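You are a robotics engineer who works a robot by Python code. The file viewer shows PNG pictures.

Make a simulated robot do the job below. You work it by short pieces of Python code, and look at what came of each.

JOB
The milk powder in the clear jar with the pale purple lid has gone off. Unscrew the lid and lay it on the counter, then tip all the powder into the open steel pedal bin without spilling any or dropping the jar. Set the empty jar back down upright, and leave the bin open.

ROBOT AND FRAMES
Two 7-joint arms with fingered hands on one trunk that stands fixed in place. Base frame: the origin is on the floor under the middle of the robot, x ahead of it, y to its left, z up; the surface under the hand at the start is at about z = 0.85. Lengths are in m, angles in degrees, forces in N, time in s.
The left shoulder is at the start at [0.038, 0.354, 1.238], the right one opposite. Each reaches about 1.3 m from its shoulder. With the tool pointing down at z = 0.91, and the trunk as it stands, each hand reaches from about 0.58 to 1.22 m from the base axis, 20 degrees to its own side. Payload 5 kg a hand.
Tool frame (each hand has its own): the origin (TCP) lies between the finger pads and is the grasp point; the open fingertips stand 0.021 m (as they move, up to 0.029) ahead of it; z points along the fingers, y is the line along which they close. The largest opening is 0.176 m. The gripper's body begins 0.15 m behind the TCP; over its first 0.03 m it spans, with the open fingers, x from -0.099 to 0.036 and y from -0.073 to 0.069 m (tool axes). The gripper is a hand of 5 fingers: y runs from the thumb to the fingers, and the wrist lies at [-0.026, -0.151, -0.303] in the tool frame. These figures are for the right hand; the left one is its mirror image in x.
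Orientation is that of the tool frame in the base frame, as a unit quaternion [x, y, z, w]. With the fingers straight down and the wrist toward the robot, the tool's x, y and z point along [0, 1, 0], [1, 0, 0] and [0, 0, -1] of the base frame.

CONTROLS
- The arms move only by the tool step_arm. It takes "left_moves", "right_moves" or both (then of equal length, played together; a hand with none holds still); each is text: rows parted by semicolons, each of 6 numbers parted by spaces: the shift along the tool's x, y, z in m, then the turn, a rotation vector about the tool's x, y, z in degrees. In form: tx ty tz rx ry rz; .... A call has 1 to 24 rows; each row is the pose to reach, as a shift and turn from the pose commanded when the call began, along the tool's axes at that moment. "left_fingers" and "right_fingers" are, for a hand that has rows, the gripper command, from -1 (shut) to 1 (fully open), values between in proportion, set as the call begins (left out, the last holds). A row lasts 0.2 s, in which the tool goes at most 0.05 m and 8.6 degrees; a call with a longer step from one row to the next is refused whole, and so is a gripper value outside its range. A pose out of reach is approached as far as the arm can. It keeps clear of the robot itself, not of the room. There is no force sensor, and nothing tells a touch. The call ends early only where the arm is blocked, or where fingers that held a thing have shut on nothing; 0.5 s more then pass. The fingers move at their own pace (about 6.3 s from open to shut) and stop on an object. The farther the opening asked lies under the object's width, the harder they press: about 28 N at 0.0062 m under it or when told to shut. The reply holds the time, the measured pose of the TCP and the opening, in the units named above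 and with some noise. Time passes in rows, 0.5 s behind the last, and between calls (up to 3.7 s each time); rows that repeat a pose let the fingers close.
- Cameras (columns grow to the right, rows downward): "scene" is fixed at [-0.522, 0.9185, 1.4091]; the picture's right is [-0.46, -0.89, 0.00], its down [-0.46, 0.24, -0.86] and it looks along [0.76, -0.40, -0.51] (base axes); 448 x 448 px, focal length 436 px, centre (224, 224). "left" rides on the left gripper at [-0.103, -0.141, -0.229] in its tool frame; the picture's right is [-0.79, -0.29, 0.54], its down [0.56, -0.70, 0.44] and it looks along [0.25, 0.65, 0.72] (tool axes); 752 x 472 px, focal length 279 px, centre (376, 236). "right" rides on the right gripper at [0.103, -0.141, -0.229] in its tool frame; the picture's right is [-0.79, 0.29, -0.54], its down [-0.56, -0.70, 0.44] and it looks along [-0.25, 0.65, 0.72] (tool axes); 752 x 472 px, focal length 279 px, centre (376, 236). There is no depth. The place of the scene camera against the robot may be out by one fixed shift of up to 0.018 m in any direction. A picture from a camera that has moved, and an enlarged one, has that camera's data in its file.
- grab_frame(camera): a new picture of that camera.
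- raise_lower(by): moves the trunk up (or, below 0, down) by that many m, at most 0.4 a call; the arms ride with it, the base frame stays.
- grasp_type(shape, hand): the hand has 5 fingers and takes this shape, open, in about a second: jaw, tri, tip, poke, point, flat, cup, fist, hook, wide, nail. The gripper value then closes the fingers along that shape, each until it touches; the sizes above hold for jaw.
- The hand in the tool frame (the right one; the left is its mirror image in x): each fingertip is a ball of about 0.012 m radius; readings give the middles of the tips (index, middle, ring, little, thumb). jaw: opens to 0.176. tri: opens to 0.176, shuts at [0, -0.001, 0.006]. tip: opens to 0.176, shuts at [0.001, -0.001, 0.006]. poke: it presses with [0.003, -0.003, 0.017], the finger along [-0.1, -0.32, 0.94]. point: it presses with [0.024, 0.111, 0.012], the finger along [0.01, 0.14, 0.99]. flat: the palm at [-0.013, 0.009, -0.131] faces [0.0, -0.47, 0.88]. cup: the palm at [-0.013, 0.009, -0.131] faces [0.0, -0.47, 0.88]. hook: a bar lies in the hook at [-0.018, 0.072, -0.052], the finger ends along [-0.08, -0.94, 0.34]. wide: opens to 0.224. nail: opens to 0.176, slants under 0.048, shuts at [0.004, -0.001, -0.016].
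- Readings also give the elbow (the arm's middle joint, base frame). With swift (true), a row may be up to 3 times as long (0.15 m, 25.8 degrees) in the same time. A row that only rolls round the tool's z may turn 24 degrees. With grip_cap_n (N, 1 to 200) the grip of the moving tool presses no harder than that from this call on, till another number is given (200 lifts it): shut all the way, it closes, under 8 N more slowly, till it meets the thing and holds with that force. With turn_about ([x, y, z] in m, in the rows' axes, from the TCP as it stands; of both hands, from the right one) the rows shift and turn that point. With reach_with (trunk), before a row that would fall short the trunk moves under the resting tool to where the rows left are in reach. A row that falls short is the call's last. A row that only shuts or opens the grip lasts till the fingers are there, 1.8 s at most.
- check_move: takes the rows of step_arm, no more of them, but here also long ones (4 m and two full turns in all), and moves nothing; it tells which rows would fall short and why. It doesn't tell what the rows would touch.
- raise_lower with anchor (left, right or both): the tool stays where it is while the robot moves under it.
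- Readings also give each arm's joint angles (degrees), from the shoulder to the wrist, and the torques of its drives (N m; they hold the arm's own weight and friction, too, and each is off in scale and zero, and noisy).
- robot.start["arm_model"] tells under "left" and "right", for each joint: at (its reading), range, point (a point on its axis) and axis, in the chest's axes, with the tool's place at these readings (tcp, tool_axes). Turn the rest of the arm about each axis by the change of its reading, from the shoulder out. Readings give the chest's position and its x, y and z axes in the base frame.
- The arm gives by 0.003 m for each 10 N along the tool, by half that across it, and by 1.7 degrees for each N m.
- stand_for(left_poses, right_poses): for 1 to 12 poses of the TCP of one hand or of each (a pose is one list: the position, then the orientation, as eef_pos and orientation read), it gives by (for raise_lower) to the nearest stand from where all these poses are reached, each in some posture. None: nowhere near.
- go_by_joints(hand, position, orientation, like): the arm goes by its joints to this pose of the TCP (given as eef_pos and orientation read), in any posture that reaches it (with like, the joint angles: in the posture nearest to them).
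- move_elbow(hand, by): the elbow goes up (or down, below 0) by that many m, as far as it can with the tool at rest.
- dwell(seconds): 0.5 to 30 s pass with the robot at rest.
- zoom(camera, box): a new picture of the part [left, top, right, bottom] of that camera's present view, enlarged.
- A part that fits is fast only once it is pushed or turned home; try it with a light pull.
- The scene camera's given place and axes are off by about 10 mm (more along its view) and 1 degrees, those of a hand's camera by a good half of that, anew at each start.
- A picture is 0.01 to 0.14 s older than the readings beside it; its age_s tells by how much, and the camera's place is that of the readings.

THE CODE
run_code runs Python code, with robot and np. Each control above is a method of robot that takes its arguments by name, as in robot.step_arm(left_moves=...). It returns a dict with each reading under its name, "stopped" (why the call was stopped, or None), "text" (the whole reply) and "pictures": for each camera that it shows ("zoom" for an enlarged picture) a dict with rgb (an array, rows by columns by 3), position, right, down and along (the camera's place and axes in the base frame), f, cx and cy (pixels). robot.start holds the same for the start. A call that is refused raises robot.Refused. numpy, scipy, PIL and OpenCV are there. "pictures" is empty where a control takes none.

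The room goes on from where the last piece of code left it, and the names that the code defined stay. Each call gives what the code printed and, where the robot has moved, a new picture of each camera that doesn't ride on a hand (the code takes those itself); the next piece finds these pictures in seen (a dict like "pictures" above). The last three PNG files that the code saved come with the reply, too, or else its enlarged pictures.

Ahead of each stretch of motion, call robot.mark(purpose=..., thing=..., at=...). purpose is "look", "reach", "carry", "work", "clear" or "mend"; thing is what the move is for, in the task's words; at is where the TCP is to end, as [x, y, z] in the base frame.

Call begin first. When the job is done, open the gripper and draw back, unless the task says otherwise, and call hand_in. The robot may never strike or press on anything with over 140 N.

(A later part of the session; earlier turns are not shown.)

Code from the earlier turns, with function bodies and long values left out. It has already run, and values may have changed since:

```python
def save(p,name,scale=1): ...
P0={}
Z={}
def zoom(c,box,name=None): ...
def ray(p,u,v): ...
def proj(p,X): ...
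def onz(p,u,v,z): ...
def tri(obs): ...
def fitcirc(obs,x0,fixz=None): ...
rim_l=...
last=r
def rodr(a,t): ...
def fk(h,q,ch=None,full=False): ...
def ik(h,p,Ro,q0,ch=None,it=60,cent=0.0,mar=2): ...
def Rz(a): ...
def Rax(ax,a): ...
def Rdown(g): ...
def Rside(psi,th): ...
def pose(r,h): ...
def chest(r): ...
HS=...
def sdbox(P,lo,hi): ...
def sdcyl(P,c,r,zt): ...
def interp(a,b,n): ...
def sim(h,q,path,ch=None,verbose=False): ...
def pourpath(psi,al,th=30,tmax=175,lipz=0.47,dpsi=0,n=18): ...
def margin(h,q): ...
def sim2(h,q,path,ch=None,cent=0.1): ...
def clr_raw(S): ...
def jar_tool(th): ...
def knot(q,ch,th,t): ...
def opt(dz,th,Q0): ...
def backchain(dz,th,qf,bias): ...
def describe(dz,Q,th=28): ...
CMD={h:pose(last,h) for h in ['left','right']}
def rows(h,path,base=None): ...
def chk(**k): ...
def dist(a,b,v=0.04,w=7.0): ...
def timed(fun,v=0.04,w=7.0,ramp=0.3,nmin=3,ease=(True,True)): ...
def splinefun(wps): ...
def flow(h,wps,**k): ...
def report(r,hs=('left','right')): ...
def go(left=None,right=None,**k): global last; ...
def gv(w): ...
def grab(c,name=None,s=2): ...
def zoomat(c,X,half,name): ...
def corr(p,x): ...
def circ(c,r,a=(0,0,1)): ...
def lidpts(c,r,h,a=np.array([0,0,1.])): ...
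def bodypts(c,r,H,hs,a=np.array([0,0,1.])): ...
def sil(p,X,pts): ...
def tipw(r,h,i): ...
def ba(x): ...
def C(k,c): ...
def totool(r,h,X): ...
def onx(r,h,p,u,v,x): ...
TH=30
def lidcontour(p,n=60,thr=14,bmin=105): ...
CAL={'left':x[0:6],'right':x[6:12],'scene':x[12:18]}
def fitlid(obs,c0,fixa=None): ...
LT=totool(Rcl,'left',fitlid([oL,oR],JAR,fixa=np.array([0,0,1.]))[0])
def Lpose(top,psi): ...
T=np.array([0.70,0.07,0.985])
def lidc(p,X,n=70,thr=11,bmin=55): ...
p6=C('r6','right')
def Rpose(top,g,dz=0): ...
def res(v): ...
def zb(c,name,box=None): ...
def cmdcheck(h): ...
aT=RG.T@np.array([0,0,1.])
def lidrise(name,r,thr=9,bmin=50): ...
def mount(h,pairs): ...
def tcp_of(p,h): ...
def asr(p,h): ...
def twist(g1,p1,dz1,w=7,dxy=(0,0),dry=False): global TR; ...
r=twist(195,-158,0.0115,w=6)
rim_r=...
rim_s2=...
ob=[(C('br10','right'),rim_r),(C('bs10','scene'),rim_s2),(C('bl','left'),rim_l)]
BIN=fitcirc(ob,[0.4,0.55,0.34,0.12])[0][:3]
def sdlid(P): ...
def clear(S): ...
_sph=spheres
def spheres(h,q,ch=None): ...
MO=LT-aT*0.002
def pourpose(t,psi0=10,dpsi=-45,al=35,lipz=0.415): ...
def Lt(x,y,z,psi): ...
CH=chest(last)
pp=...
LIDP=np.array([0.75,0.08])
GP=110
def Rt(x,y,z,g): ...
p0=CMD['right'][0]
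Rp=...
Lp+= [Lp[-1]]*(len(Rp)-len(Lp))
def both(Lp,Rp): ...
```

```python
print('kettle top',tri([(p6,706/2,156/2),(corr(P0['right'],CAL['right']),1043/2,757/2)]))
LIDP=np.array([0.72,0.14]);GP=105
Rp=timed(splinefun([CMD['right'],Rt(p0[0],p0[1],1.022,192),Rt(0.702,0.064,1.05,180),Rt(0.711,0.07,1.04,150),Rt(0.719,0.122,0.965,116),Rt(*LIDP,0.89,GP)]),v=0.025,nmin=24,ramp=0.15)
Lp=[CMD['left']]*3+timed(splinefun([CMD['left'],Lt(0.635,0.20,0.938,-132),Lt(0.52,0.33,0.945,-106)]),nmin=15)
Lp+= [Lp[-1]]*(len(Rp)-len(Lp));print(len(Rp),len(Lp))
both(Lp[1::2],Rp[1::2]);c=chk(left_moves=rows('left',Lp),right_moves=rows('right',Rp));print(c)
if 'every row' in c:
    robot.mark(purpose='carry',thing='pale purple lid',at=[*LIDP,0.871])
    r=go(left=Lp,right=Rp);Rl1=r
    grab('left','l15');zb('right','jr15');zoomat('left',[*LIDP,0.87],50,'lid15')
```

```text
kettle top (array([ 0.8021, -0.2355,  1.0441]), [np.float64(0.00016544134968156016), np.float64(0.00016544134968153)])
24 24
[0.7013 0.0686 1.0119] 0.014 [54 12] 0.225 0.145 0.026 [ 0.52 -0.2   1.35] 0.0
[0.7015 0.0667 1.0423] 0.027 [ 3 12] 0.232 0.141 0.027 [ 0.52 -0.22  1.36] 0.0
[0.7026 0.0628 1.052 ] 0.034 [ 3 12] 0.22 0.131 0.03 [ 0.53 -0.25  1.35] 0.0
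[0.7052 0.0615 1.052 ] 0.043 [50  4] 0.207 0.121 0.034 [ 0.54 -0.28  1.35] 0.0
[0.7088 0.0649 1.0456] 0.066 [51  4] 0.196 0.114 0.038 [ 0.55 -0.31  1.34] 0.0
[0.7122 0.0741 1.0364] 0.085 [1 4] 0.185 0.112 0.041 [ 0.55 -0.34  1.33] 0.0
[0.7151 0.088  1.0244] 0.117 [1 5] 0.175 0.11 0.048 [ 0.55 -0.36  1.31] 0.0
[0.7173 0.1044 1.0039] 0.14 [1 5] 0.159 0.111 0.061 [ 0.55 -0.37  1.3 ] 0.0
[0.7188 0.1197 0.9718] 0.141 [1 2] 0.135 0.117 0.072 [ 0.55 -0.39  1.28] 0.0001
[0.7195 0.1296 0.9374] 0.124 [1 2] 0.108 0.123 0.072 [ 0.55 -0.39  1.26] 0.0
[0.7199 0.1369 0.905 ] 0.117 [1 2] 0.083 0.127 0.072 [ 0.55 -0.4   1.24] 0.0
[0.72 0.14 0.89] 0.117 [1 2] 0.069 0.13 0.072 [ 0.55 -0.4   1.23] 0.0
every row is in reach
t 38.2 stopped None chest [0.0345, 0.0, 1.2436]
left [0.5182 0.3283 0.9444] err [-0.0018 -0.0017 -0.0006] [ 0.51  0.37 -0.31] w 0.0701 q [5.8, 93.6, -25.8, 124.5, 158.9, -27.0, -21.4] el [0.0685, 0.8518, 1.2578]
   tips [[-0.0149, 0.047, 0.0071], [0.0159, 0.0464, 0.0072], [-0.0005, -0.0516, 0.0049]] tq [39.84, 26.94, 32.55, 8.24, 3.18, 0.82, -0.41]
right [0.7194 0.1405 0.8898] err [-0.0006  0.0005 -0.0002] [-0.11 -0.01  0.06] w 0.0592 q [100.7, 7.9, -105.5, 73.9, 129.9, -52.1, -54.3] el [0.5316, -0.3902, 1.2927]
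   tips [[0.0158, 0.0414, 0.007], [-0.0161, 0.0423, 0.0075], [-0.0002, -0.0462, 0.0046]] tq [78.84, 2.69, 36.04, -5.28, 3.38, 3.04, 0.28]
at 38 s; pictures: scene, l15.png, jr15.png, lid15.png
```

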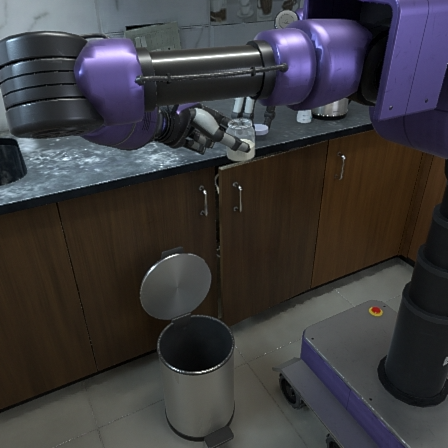

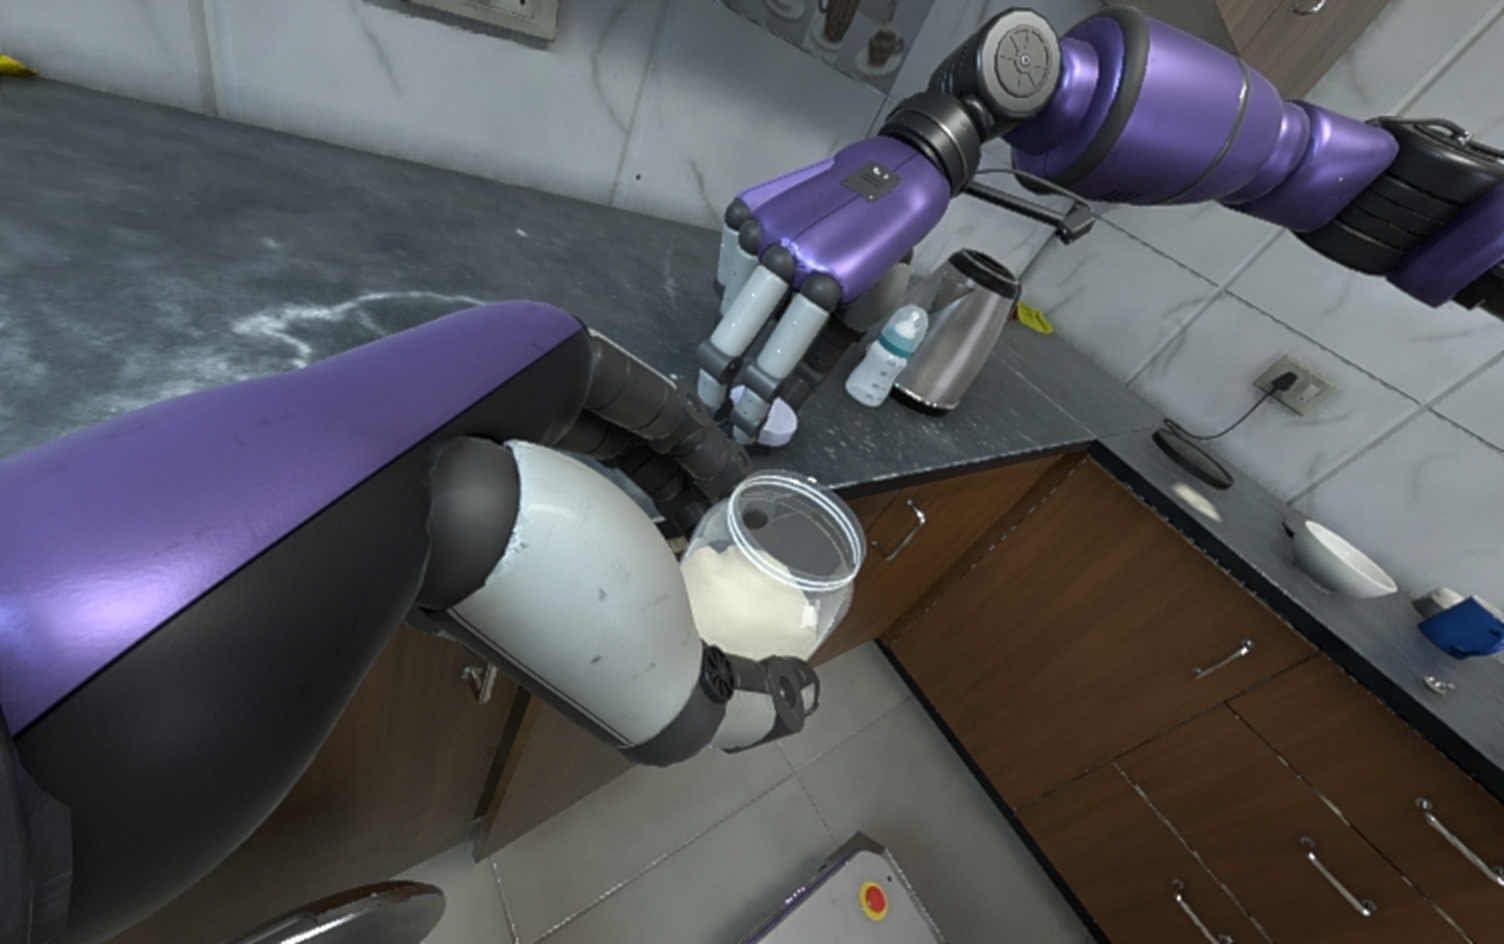

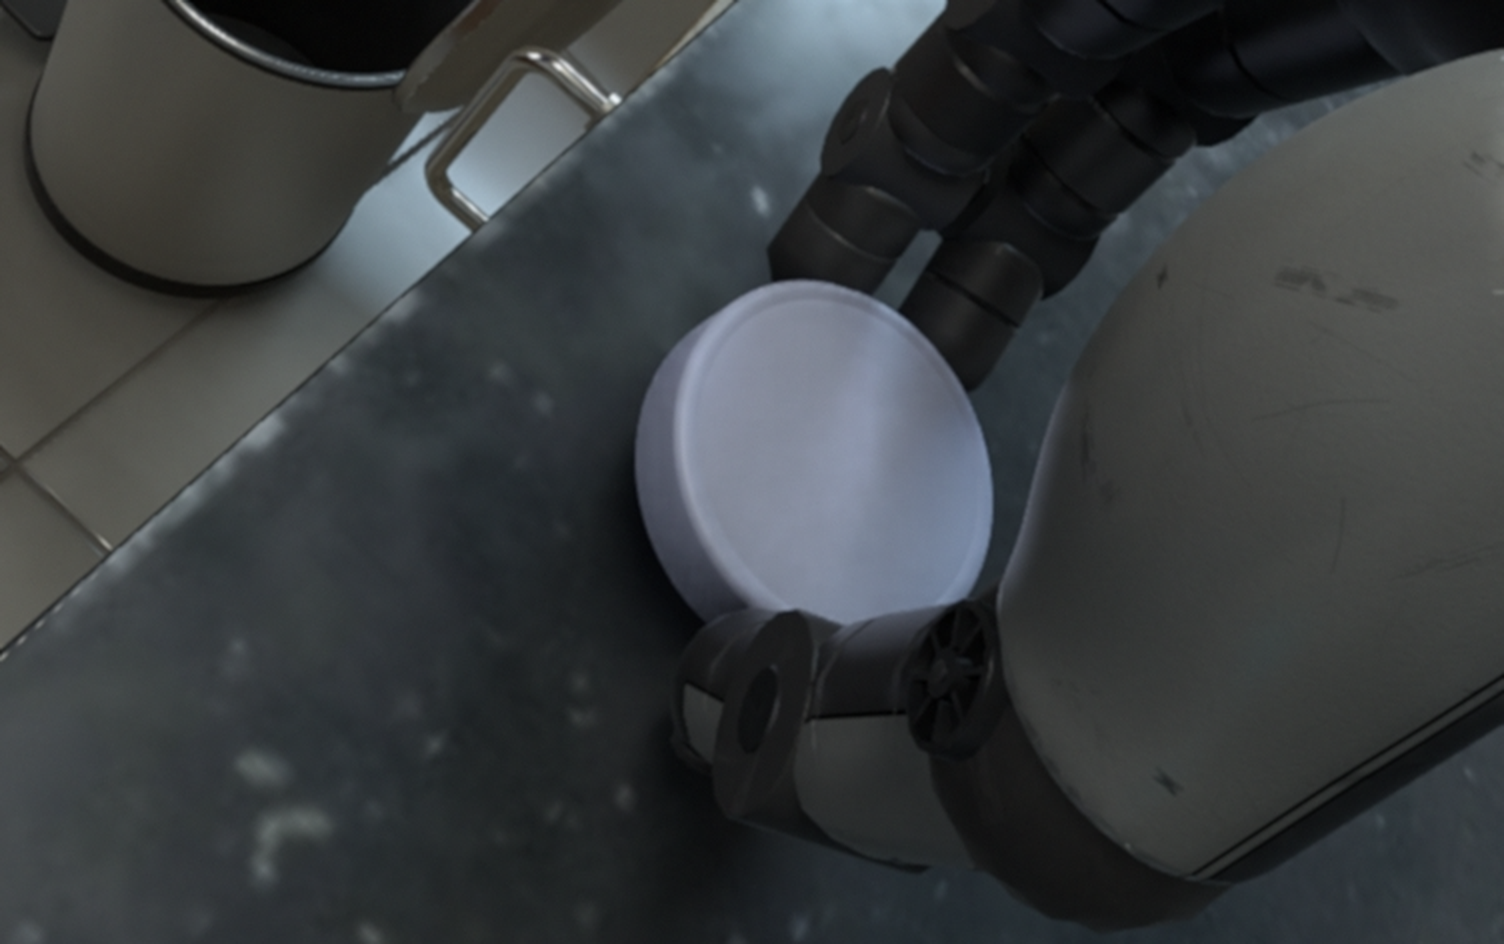

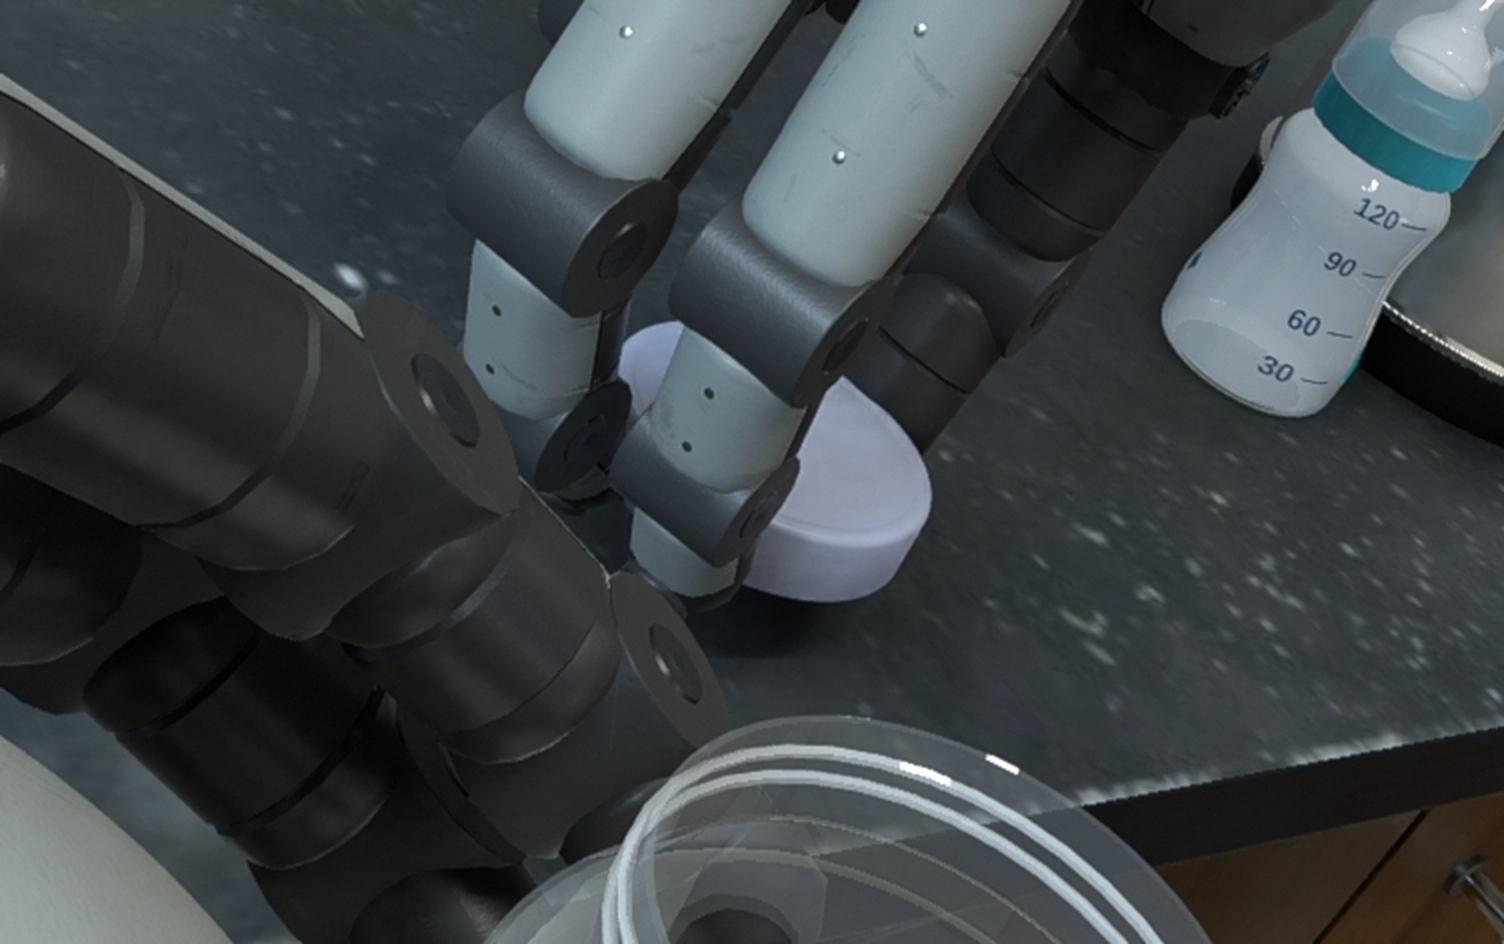

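```python
robot.mark(purpose='carry',thing='pale purple lid',at=[*LIDP,0.87])
r=go(right=flow('right',[Rt(*LIDP,0.8698,GP)],v=0.008))
robot.mark(purpose='clear',thing='pale purple lid',at=[*LIDP,0.87])
r=go(right=[CMD['right']],right_fingers=gv(0.088))
zb('right','jr16');zoomat('left',[*LIDP,0.87],50,'lid16')
CH=chest(last)
for nm,via in dict(a=[Lt(0.47,0.30,0.80,-70),Lt(0.42,0.42,0.70,-30)],b=[Lt(0.49,0.25,0.80,-80),Lt(0.45,0.33,0.66,-35)],c=[Lt(0.48,0.36,0.80,-85),Lt(0.43,0.45,0.66,-45)]).items():
  for dz in [0.14,0.2]:
    for psi0,dpsi in [(10,-45),(-10,-30),(-25,-20)]:
        up=[(p+[0,0,dz],Ro) for p,Ro in [pourpose(t,psi0,dpsi) for t in np.linspace(0,178,13)]]
        print(nm,dz,psi0,dpsi,chk(left_moves=rows('left',via+up))[:170])
```

```text
t 39.4 stopped None chest [0.0345, 0.0, 1.2436]
right [0.7185 0.1419 0.8715] err [-0.0015  0.0019  0.0017] [-0.23 -0.03  0.06] w 0.0592 q [99.3, 7.7, -105.6, 73.4, 128.9, -51.7, -54.5] el [0.5369, -0.3875, 1.2782]
   tips [[0.0158, 0.0414, 0.007], [-0.0161, 0.0423, 0.0075], [0.001, -0.046, 0.0044]] tq [75.54, 3.08, 33.31, -4.15, 3.02, 2.71, 0.21]
t 40.9 stopped None chest [0.0344, -0.0002, 1.2436]
right [0.7185 0.1422 0.8713] err [-0.0015  0.0022  0.0015] [ 0.24 -0.08  0.06] w 0.0936 q [99.2, 7.9, -105.5, 73.6, 128.9, -51.4, -54.7] el [0.534, -0.3866, 1.278]
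   tips [[0.0148, 0.0603, 0.0069], [-0.0158, 0.0578, 0.0067], [-0.0004, -0.0617, 0.0048]] tq [76.03, 2.94, 33.69, -4.71, 2.94, 2.85, 0.22]
a 0.14 10 -45 every row is in reach
a 0.14 -10 -30 every row is in reach
a 0.14 -25 -20 every row is in reach
a 0.2 10 -45 every row is in reach
a 0.2 -10 -30 every row is in reach
a 0.2 -25 -20 every row is in reach
b 0.14 10 -45 every row is in reach
b 0.14 -10 -30 every row is in reach
b 0.14 -25 -20 every row is in reach
b 0.2 10 -45 every row is in reach
b 0.2 -10 -30 every row is in reach
b 0.2 -25 -20 every row is in reach
c 0.14 10 -45 left hand would fall short: row 1, 2, 3, 4 (row 1: joint 3, 5 at its end (1 is at the shoulder); short by 0.049 m and 6.0 degrees; another posture of the arm reaches the 
c 0.14 -10 -30 left hand would fall short: row 1, 2, 3, 4, 5 (row 1: joint 3, 5 at its end (1 is at the shoulder); short by 0.049 m and 6.0 degrees; another posture of the arm reaches t
c 0.14 -25 -20 left hand would fall short: row 1, 2, 3, 4, 5 (row 1: joint 3, 5 at its end (1 is at the shoulder); short by 0.049 m and 6.0 degrees; another posture of the arm reaches t
c 0.2 10 -45 left hand would fall short: row 1, 2, 3 (row 1: joint 3, 5 at its end (1 is at the shoulder); short by 0.049 m and 6.0 degrees; another posture of the arm reaches the las
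c 0.2 -10 -30 left hand would fall short: row 1, 2, 3, 4 (row 1: joint 3, 5 at its end (1 is at the shoulder); short by 0.049 m and 6.0 degrees; another posture of the arm reaches the 
c 0.2 -25 -20 left hand would fall short: row 1, 2, 3, 4 (row 1: joint 3, 5 at its end (1 is at the shoulder); short by 0.049 m and 6.0 degrees; another posture of the arm reaches the
at 41 s; pictures: scene, jr16.png, lid16.png
```

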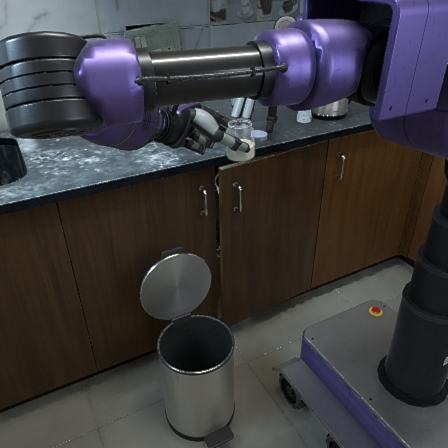

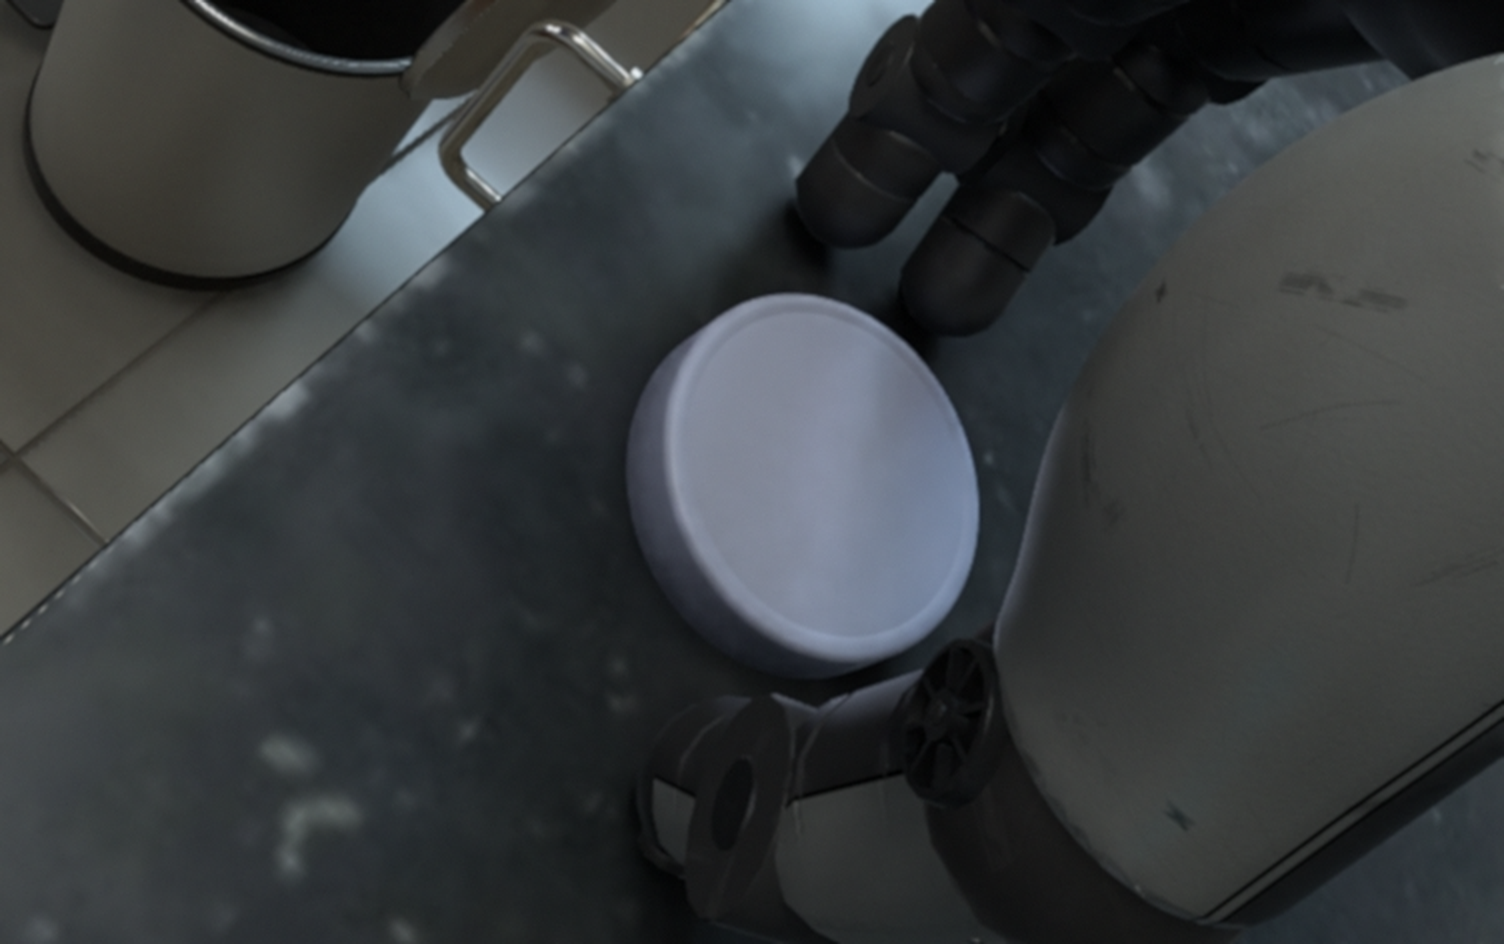

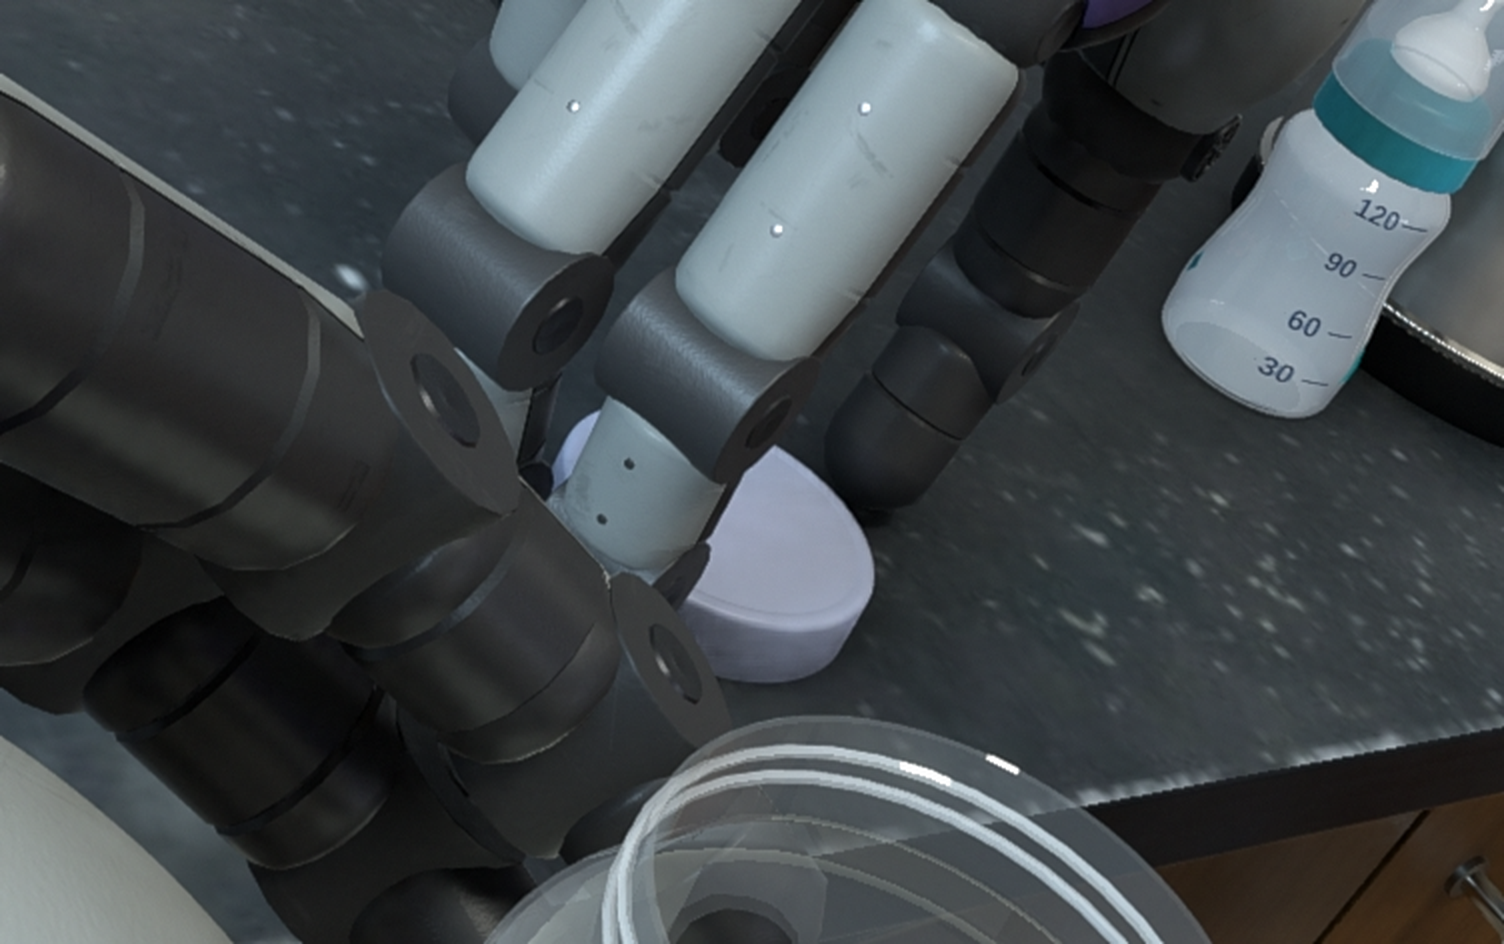

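```python
DZ=0.17;PS0,DPS=0,-38
def handclear(path):
    mc={}
    for p,Ro in path:
        c=p+Ro@LT;a=Ro@aT
        S=np.vstack([np.c_[HS[:,:3]@Ro.T+p,HS[:,3]],np.c_[circ(c-a*0.102,0.036,a)[::6],np.full(12,0.006)],np.c_[circ(c-a*0.006,0.03,a)[::6],np.full(12,0.005)]])
        for k,v in clear(S).items(): mc[k]=min(mc.get(k,9),v)
    return mc
P00=pourpose(0,PS0,DPS);top=(P00[0]+[0,0,DZ],P00[1])
Rp=flow('right',[Rt(*LIDP,0.92,GP),Rt(0.69,0.125,1.04,109),Rt(0.62,0.09,1.13,115)],v=0.025)
OPT={}
for nm,via in dict(a=[Lt(0.48,0.30,0.80,-68),Lt(0.43,0.42,0.68,-30)],b=[Lt(0.495,0.27,0.80,-72),Lt(0.45,0.36,0.66,-32)],c=[Lt(0.50,0.33,0.80,-62),Lt(0.45,0.43,0.68,-28)]).items():
    Lp=flow('left',via+[top],v=0.036,w=6.5,ramp=0.2);OPT[nm]=Lp
    n=len(Lp);print(nm,n,len(Rp),handclear(Lp))
    if n<=24: print(chk(left_moves=rows('left',Lp),right_moves=rows('right',Rp+[Rp[-1]]*(n-len(Rp)))))
    up=[(p+[0,0,DZ],Ro) for p,Ro in [pourpose(t,PS0,DPS) for t in np.linspace(0,178,11)]]
    print(chk(left_moves=rows('left',Lp[1::2]+up)))
print(handclear([pourpose(t,PS0,DPS) for t in np.linspace(0,180,37)]))
```

```text
a 20 16 {'counter': 0.055, 'door': 0.009, 'bin': 0.226, 'lid': 0.061, 'kettle': 0.492, 'bottle': 0.406, 'base': 0.386}
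every row is in reach
every row is in reach
b 21 16 {'counter': 0.046, 'door': -0.005, 'bin': 0.226, 'lid': 0.054, 'kettle': 0.472, 'bottle': 0.388, 'base': 0.357}
left hand would fall short: row 4, 5, 6, 7, 8, 9, 10 (row 4: joint 5 at its end (1 is at the shoulder); short by 0.017 m and 4.0 degrees; another posture of the arm reaches the last pose; with reach_with the robot looks for a place from which the rows are in r
left hand would fall short: row 2, 3, 4, 5 (row 2: joint 5 at its end (1 is at the shoulder); short by 0.016 m and 3.0 degrees; another posture of the arm reaches the last pose; with reach_with the robot looks for a place from which the rows are in reach)
c 20 16 {'counter': 0.046, 'door': -0.006, 'bin': 0.226, 'lid': 0.045, 'kettle': 0.499, 'bottle': 0.411, 'base': 0.388}
every row is in reach
every row is in reach
{'counter': 0.185, 'door': 0.122, 'bin': 0.032, 'lid': 0.067, 'kettle': 0.677, 'bottle': 0.603, 'base': 0.121}
at 41 s; pictures: scene
```

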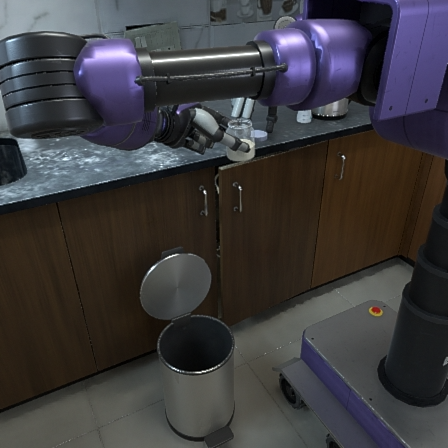

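```python
Lp=flow('left',[Lt(0.468,0.305,0.80,-64),Lt(0.425,0.42,0.68,-29),top],v=0.036,w=6.5,ramp=0.2);n=len(Lp)
c=chk(left_moves=rows('left',Lp),right_moves=rows('right',Rp+[Rp[-1]]*(n-len(Rp))));c2=chk(left_moves=rows('left',Lp[1::2]+up));print(n,c,c2,handclear(Lp))
if 'every row' not in c or 'every row' not in c2: Lp=OPT['a']
LDOWN=[CMD['left']]+Lp
robot.mark(purpose='carry',thing='clear jar',at=list(P00[0]))
r=go(left=Lp,right=Rp);Rb1=r
grab('left','l17');grab('right','r17')
```

```text
20 every row is in reach every row is in reach {'counter': 0.062, 'door': 0.019, 'bin': 0.226, 'lid': 0.065, 'kettle': 0.495, 'bottle': 0.409, 'base': 0.385}
time: 42.1
left_eef_pos: [0.5131, 0.3213, 0.9272]
left_orientation: [0.671, 0.55, -0.389, 0.311]
left_width: 0.0701
left_shape: tri
left_fingertips: [[-0.0149, 0.047, 0.0071], [0.0159, 0.0464, 0.0072], [0.0436, -0.0071, -0.1145], [0.065, -0.0086, -0.1236], [-0.0005, -0.0516, 0.0049]]
left_joint angles: [8.6, 94.9, -33.6, 127.7, 166.2, -19.0, -29.3]
left_joint torques: [39.29, 26.44, 31.44, 9.45, 5.05, -0.4, -0.25]
left_elbow: [0.0663, 0.8544, 1.2727]
right_eef_pos: [0.7194, 0.1423, 0.8858]
right_orientation: [-0.132, 0.991, 0.001, 0.0]
right_width: 0.0888
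right_shape: tri
right_fingertips: [[0.0149, 0.0571, 0.0071], [-0.0158, 0.0578, 0.0067], [-0.0436, -0.013, -0.0968], [-0.0628, -0.0138, -0.1083], [-0.0003, -0.0583, 0.0048]]
right_joint angles: [99.7, 7.8, -105.3, 73.4, 129.3, -52.0, -54.6]
right_joint torques: [79.76, 3.85, 36.69, -5.91, 3.55, 3.03, 0.46]
right_elbow: [0.5351, -0.386, 1.2893]
left joints allow a turn about the tool's z of: [0.0, 0.0]
right joints allow a turn about the tool's z of: [50.0, -60.0]
trunk travel left (down, up): [-0.408, 0.393]
chest position: [0.0348, -0.0, 1.2486]
chest axes: [[0.9968, 0.0001, -0.0803], [-0.0001, 1.0, -0.0002], [0.0803, 0.0002, 0.9968]]
stopped in row 3 (right hand): the held thing left the tool; the commanded pose is now the measured one
t 42.1 stopped stopped in row 3 (right hand): the held thing left the tool; the commanded pose is now the measured one chest [0.0348, -0.0, 1.2486]
left [0.5131 0.3213 0.9272] err [ 0.1323 -0.241   0.3067] [  -0.18    0.74 -101.67] w 0.0701 q [8.6, 94.9, -33.6, 127.7, 166.2, -19.0, -29.3] el [0.0663, 0.8544, 1.2727]
   tips [[-0.0149, 0.047, 0.0071], [0.0159, 0.0464, 0.0072], [-0.0005, -0.0516, 0.0049]] tq [39.29, 26.44, 31.44, 9.45, 5.05, -0.4, -0.25]
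right [0.7194 0.1423 0.8858] err [ 0.0994  0.0523 -0.2442] [ 0.11  0.02 -9.83] w 0.0888 q [99.7, 7.8, -105.3, 73.4, 129.3, -52.0, -54.6] el [0.5351, -0.386, 1.2893]
   tips [[0.0149, 0.0571, 0.0071], [-0.0158, 0.0578, 0.0067], [-0.0003, -0.0583, 0.0048]] tq [79.76, 3.85, 36.69, -5.91, 3.55, 3.03, 0.46]
at 42 s; pictures: scene, l17.png, r17.png
```

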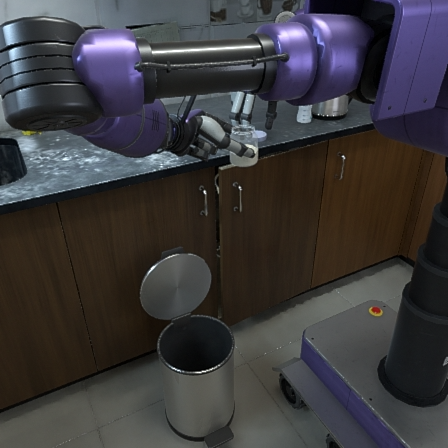

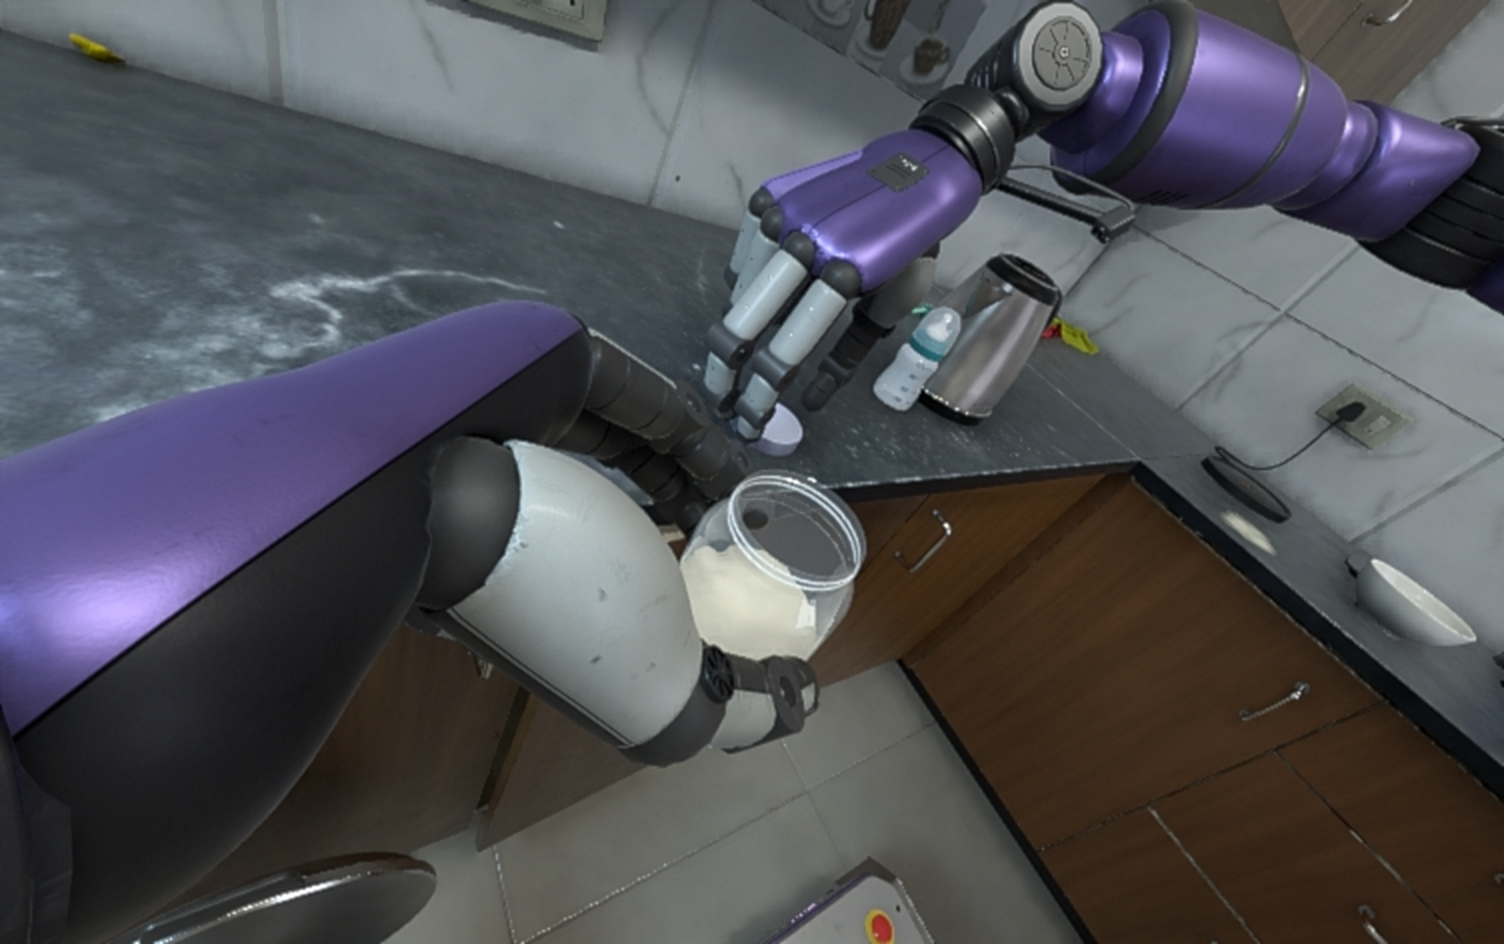

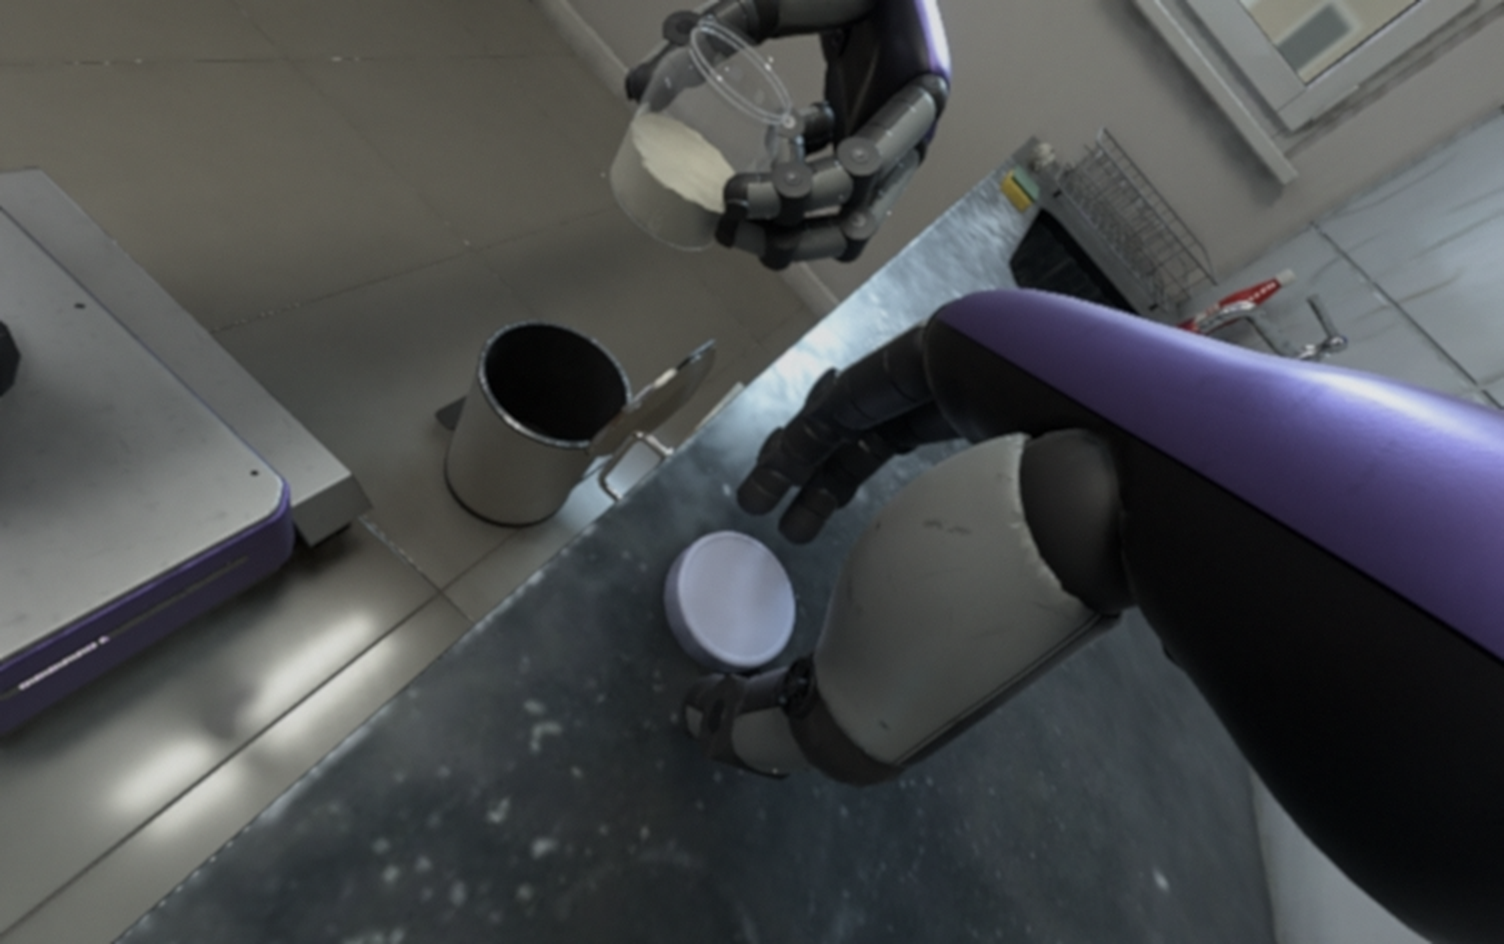

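```python
for h in CMD: CMD[h]=pose(last,h)
print(cmdcheck('left'),cmdcheck('right'),Lp[1][0],Lp[2][0]);CH=chest(last)
Rp=flow('right',[Rt(0.716,0.14,0.94,GP),Rt(0.685,0.123,1.04,109),Rt(0.62,0.09,1.13,115)],v=0.025)
OPT={}
for nm,via in dict(a=[Lt(0.468,0.305,0.80,-64),Lt(0.425,0.42,0.68,-29)],b=[Lt(0.47,0.33,0.81,-62),Lt(0.425,0.43,0.69,-29)],c=[Lt(0.47,0.37,0.82,-62),Lt(0.425,0.46,0.70,-29)]).items():
    Lp=flow('left',via+[top],v=0.036,w=6.5,ramp=0.2);OPT[nm]=Lp
    n=len(Lp);print(nm,n,len(Rp),handclear(Lp))
    print(chk(left_moves=rows('left',Lp),right_moves=rows('right',Rp+[Rp[-1]]*(n-len(Rp)))))
    print(chk(left_moves=rows('left',Lp[1::2]+up)))
```

```text
[-0.0009 -0.      0.    ] [-0.001  -0.0004 -0.0007] [0.5137 0.3222 0.9284] [0.5077 0.3149 0.9122]
a 19 15 {'counter': 0.062, 'door': 0.019, 'bin': 0.226, 'lid': 0.065, 'kettle': 0.495, 'bottle': 0.408, 'base': 0.385}
every row is in reach
every row is in reach
b 19 15 {'counter': 0.063, 'door': 0.021, 'bin': 0.226, 'lid': 0.067, 'kettle': 0.497, 'bottle': 0.41, 'base': 0.391}
every row is in reach
every row is in reach
c 19 15 {'counter': 0.065, 'door': 0.026, 'bin': 0.226, 'lid': 0.065, 'kettle': 0.499, 'bottle': 0.412, 'base': 0.398}
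every row is in reach
every row is in reach
at 42 s; pictures: scene
```

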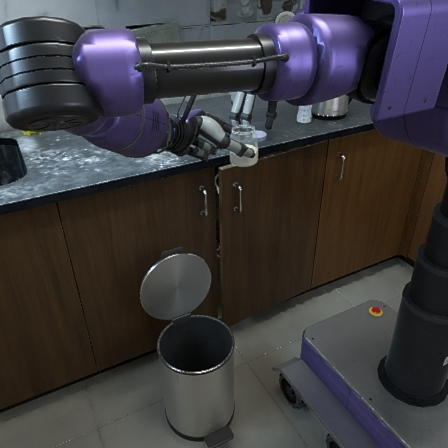

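```python
Lp=OPT['b'];LDOWN=[CMD['left']]+Lp
robot.mark(purpose='carry',thing='clear jar',at=list(P00[0]))
r=go(left=Lp,right=Rp);Rb1=r
grab('left','l17');grab('right','r17')
```

```text
t 53.5 stopped None chest [0.0349, -0.0001, 1.2481]
left [0.3825 0.5604 0.6178] err [ 0.0017 -0.0019 -0.0027] [-0.47 -0.41  0.13] w 0.0701 q [16.8, 65.0, -97.5, 125.4, 139.1, 108.7, 27.7] el [0.0855, 0.7909, 1.0109]
   tips [[-0.0149, 0.047, 0.0071], [0.0159, 0.0464, 0.0072], [-0.0005, -0.0516, 0.0049]] tq [18.0, 22.71, 8.88, 23.25, -5.45, 6.45, -0.21]
right [0.619  0.0889 1.1292] err [-0.001  -0.0011 -0.0008] [-0.31 -0.19 -0.04] w 0.0888 q [115.3, 15.9, -96.5, 86.9, 137.5, -65.4, -51.0] el [0.4953, -0.458, 1.4222]
   tips [[0.0149, 0.0571, 0.0071], [-0.0158, 0.0578, 0.0067], [-0.0003, -0.0583, 0.0048]] tq [70.82, 6.46, 34.48, -10.81, 3.86, 3.21, 0.28]
at 54 s; pictures: scene, l17.png, r17.png
```

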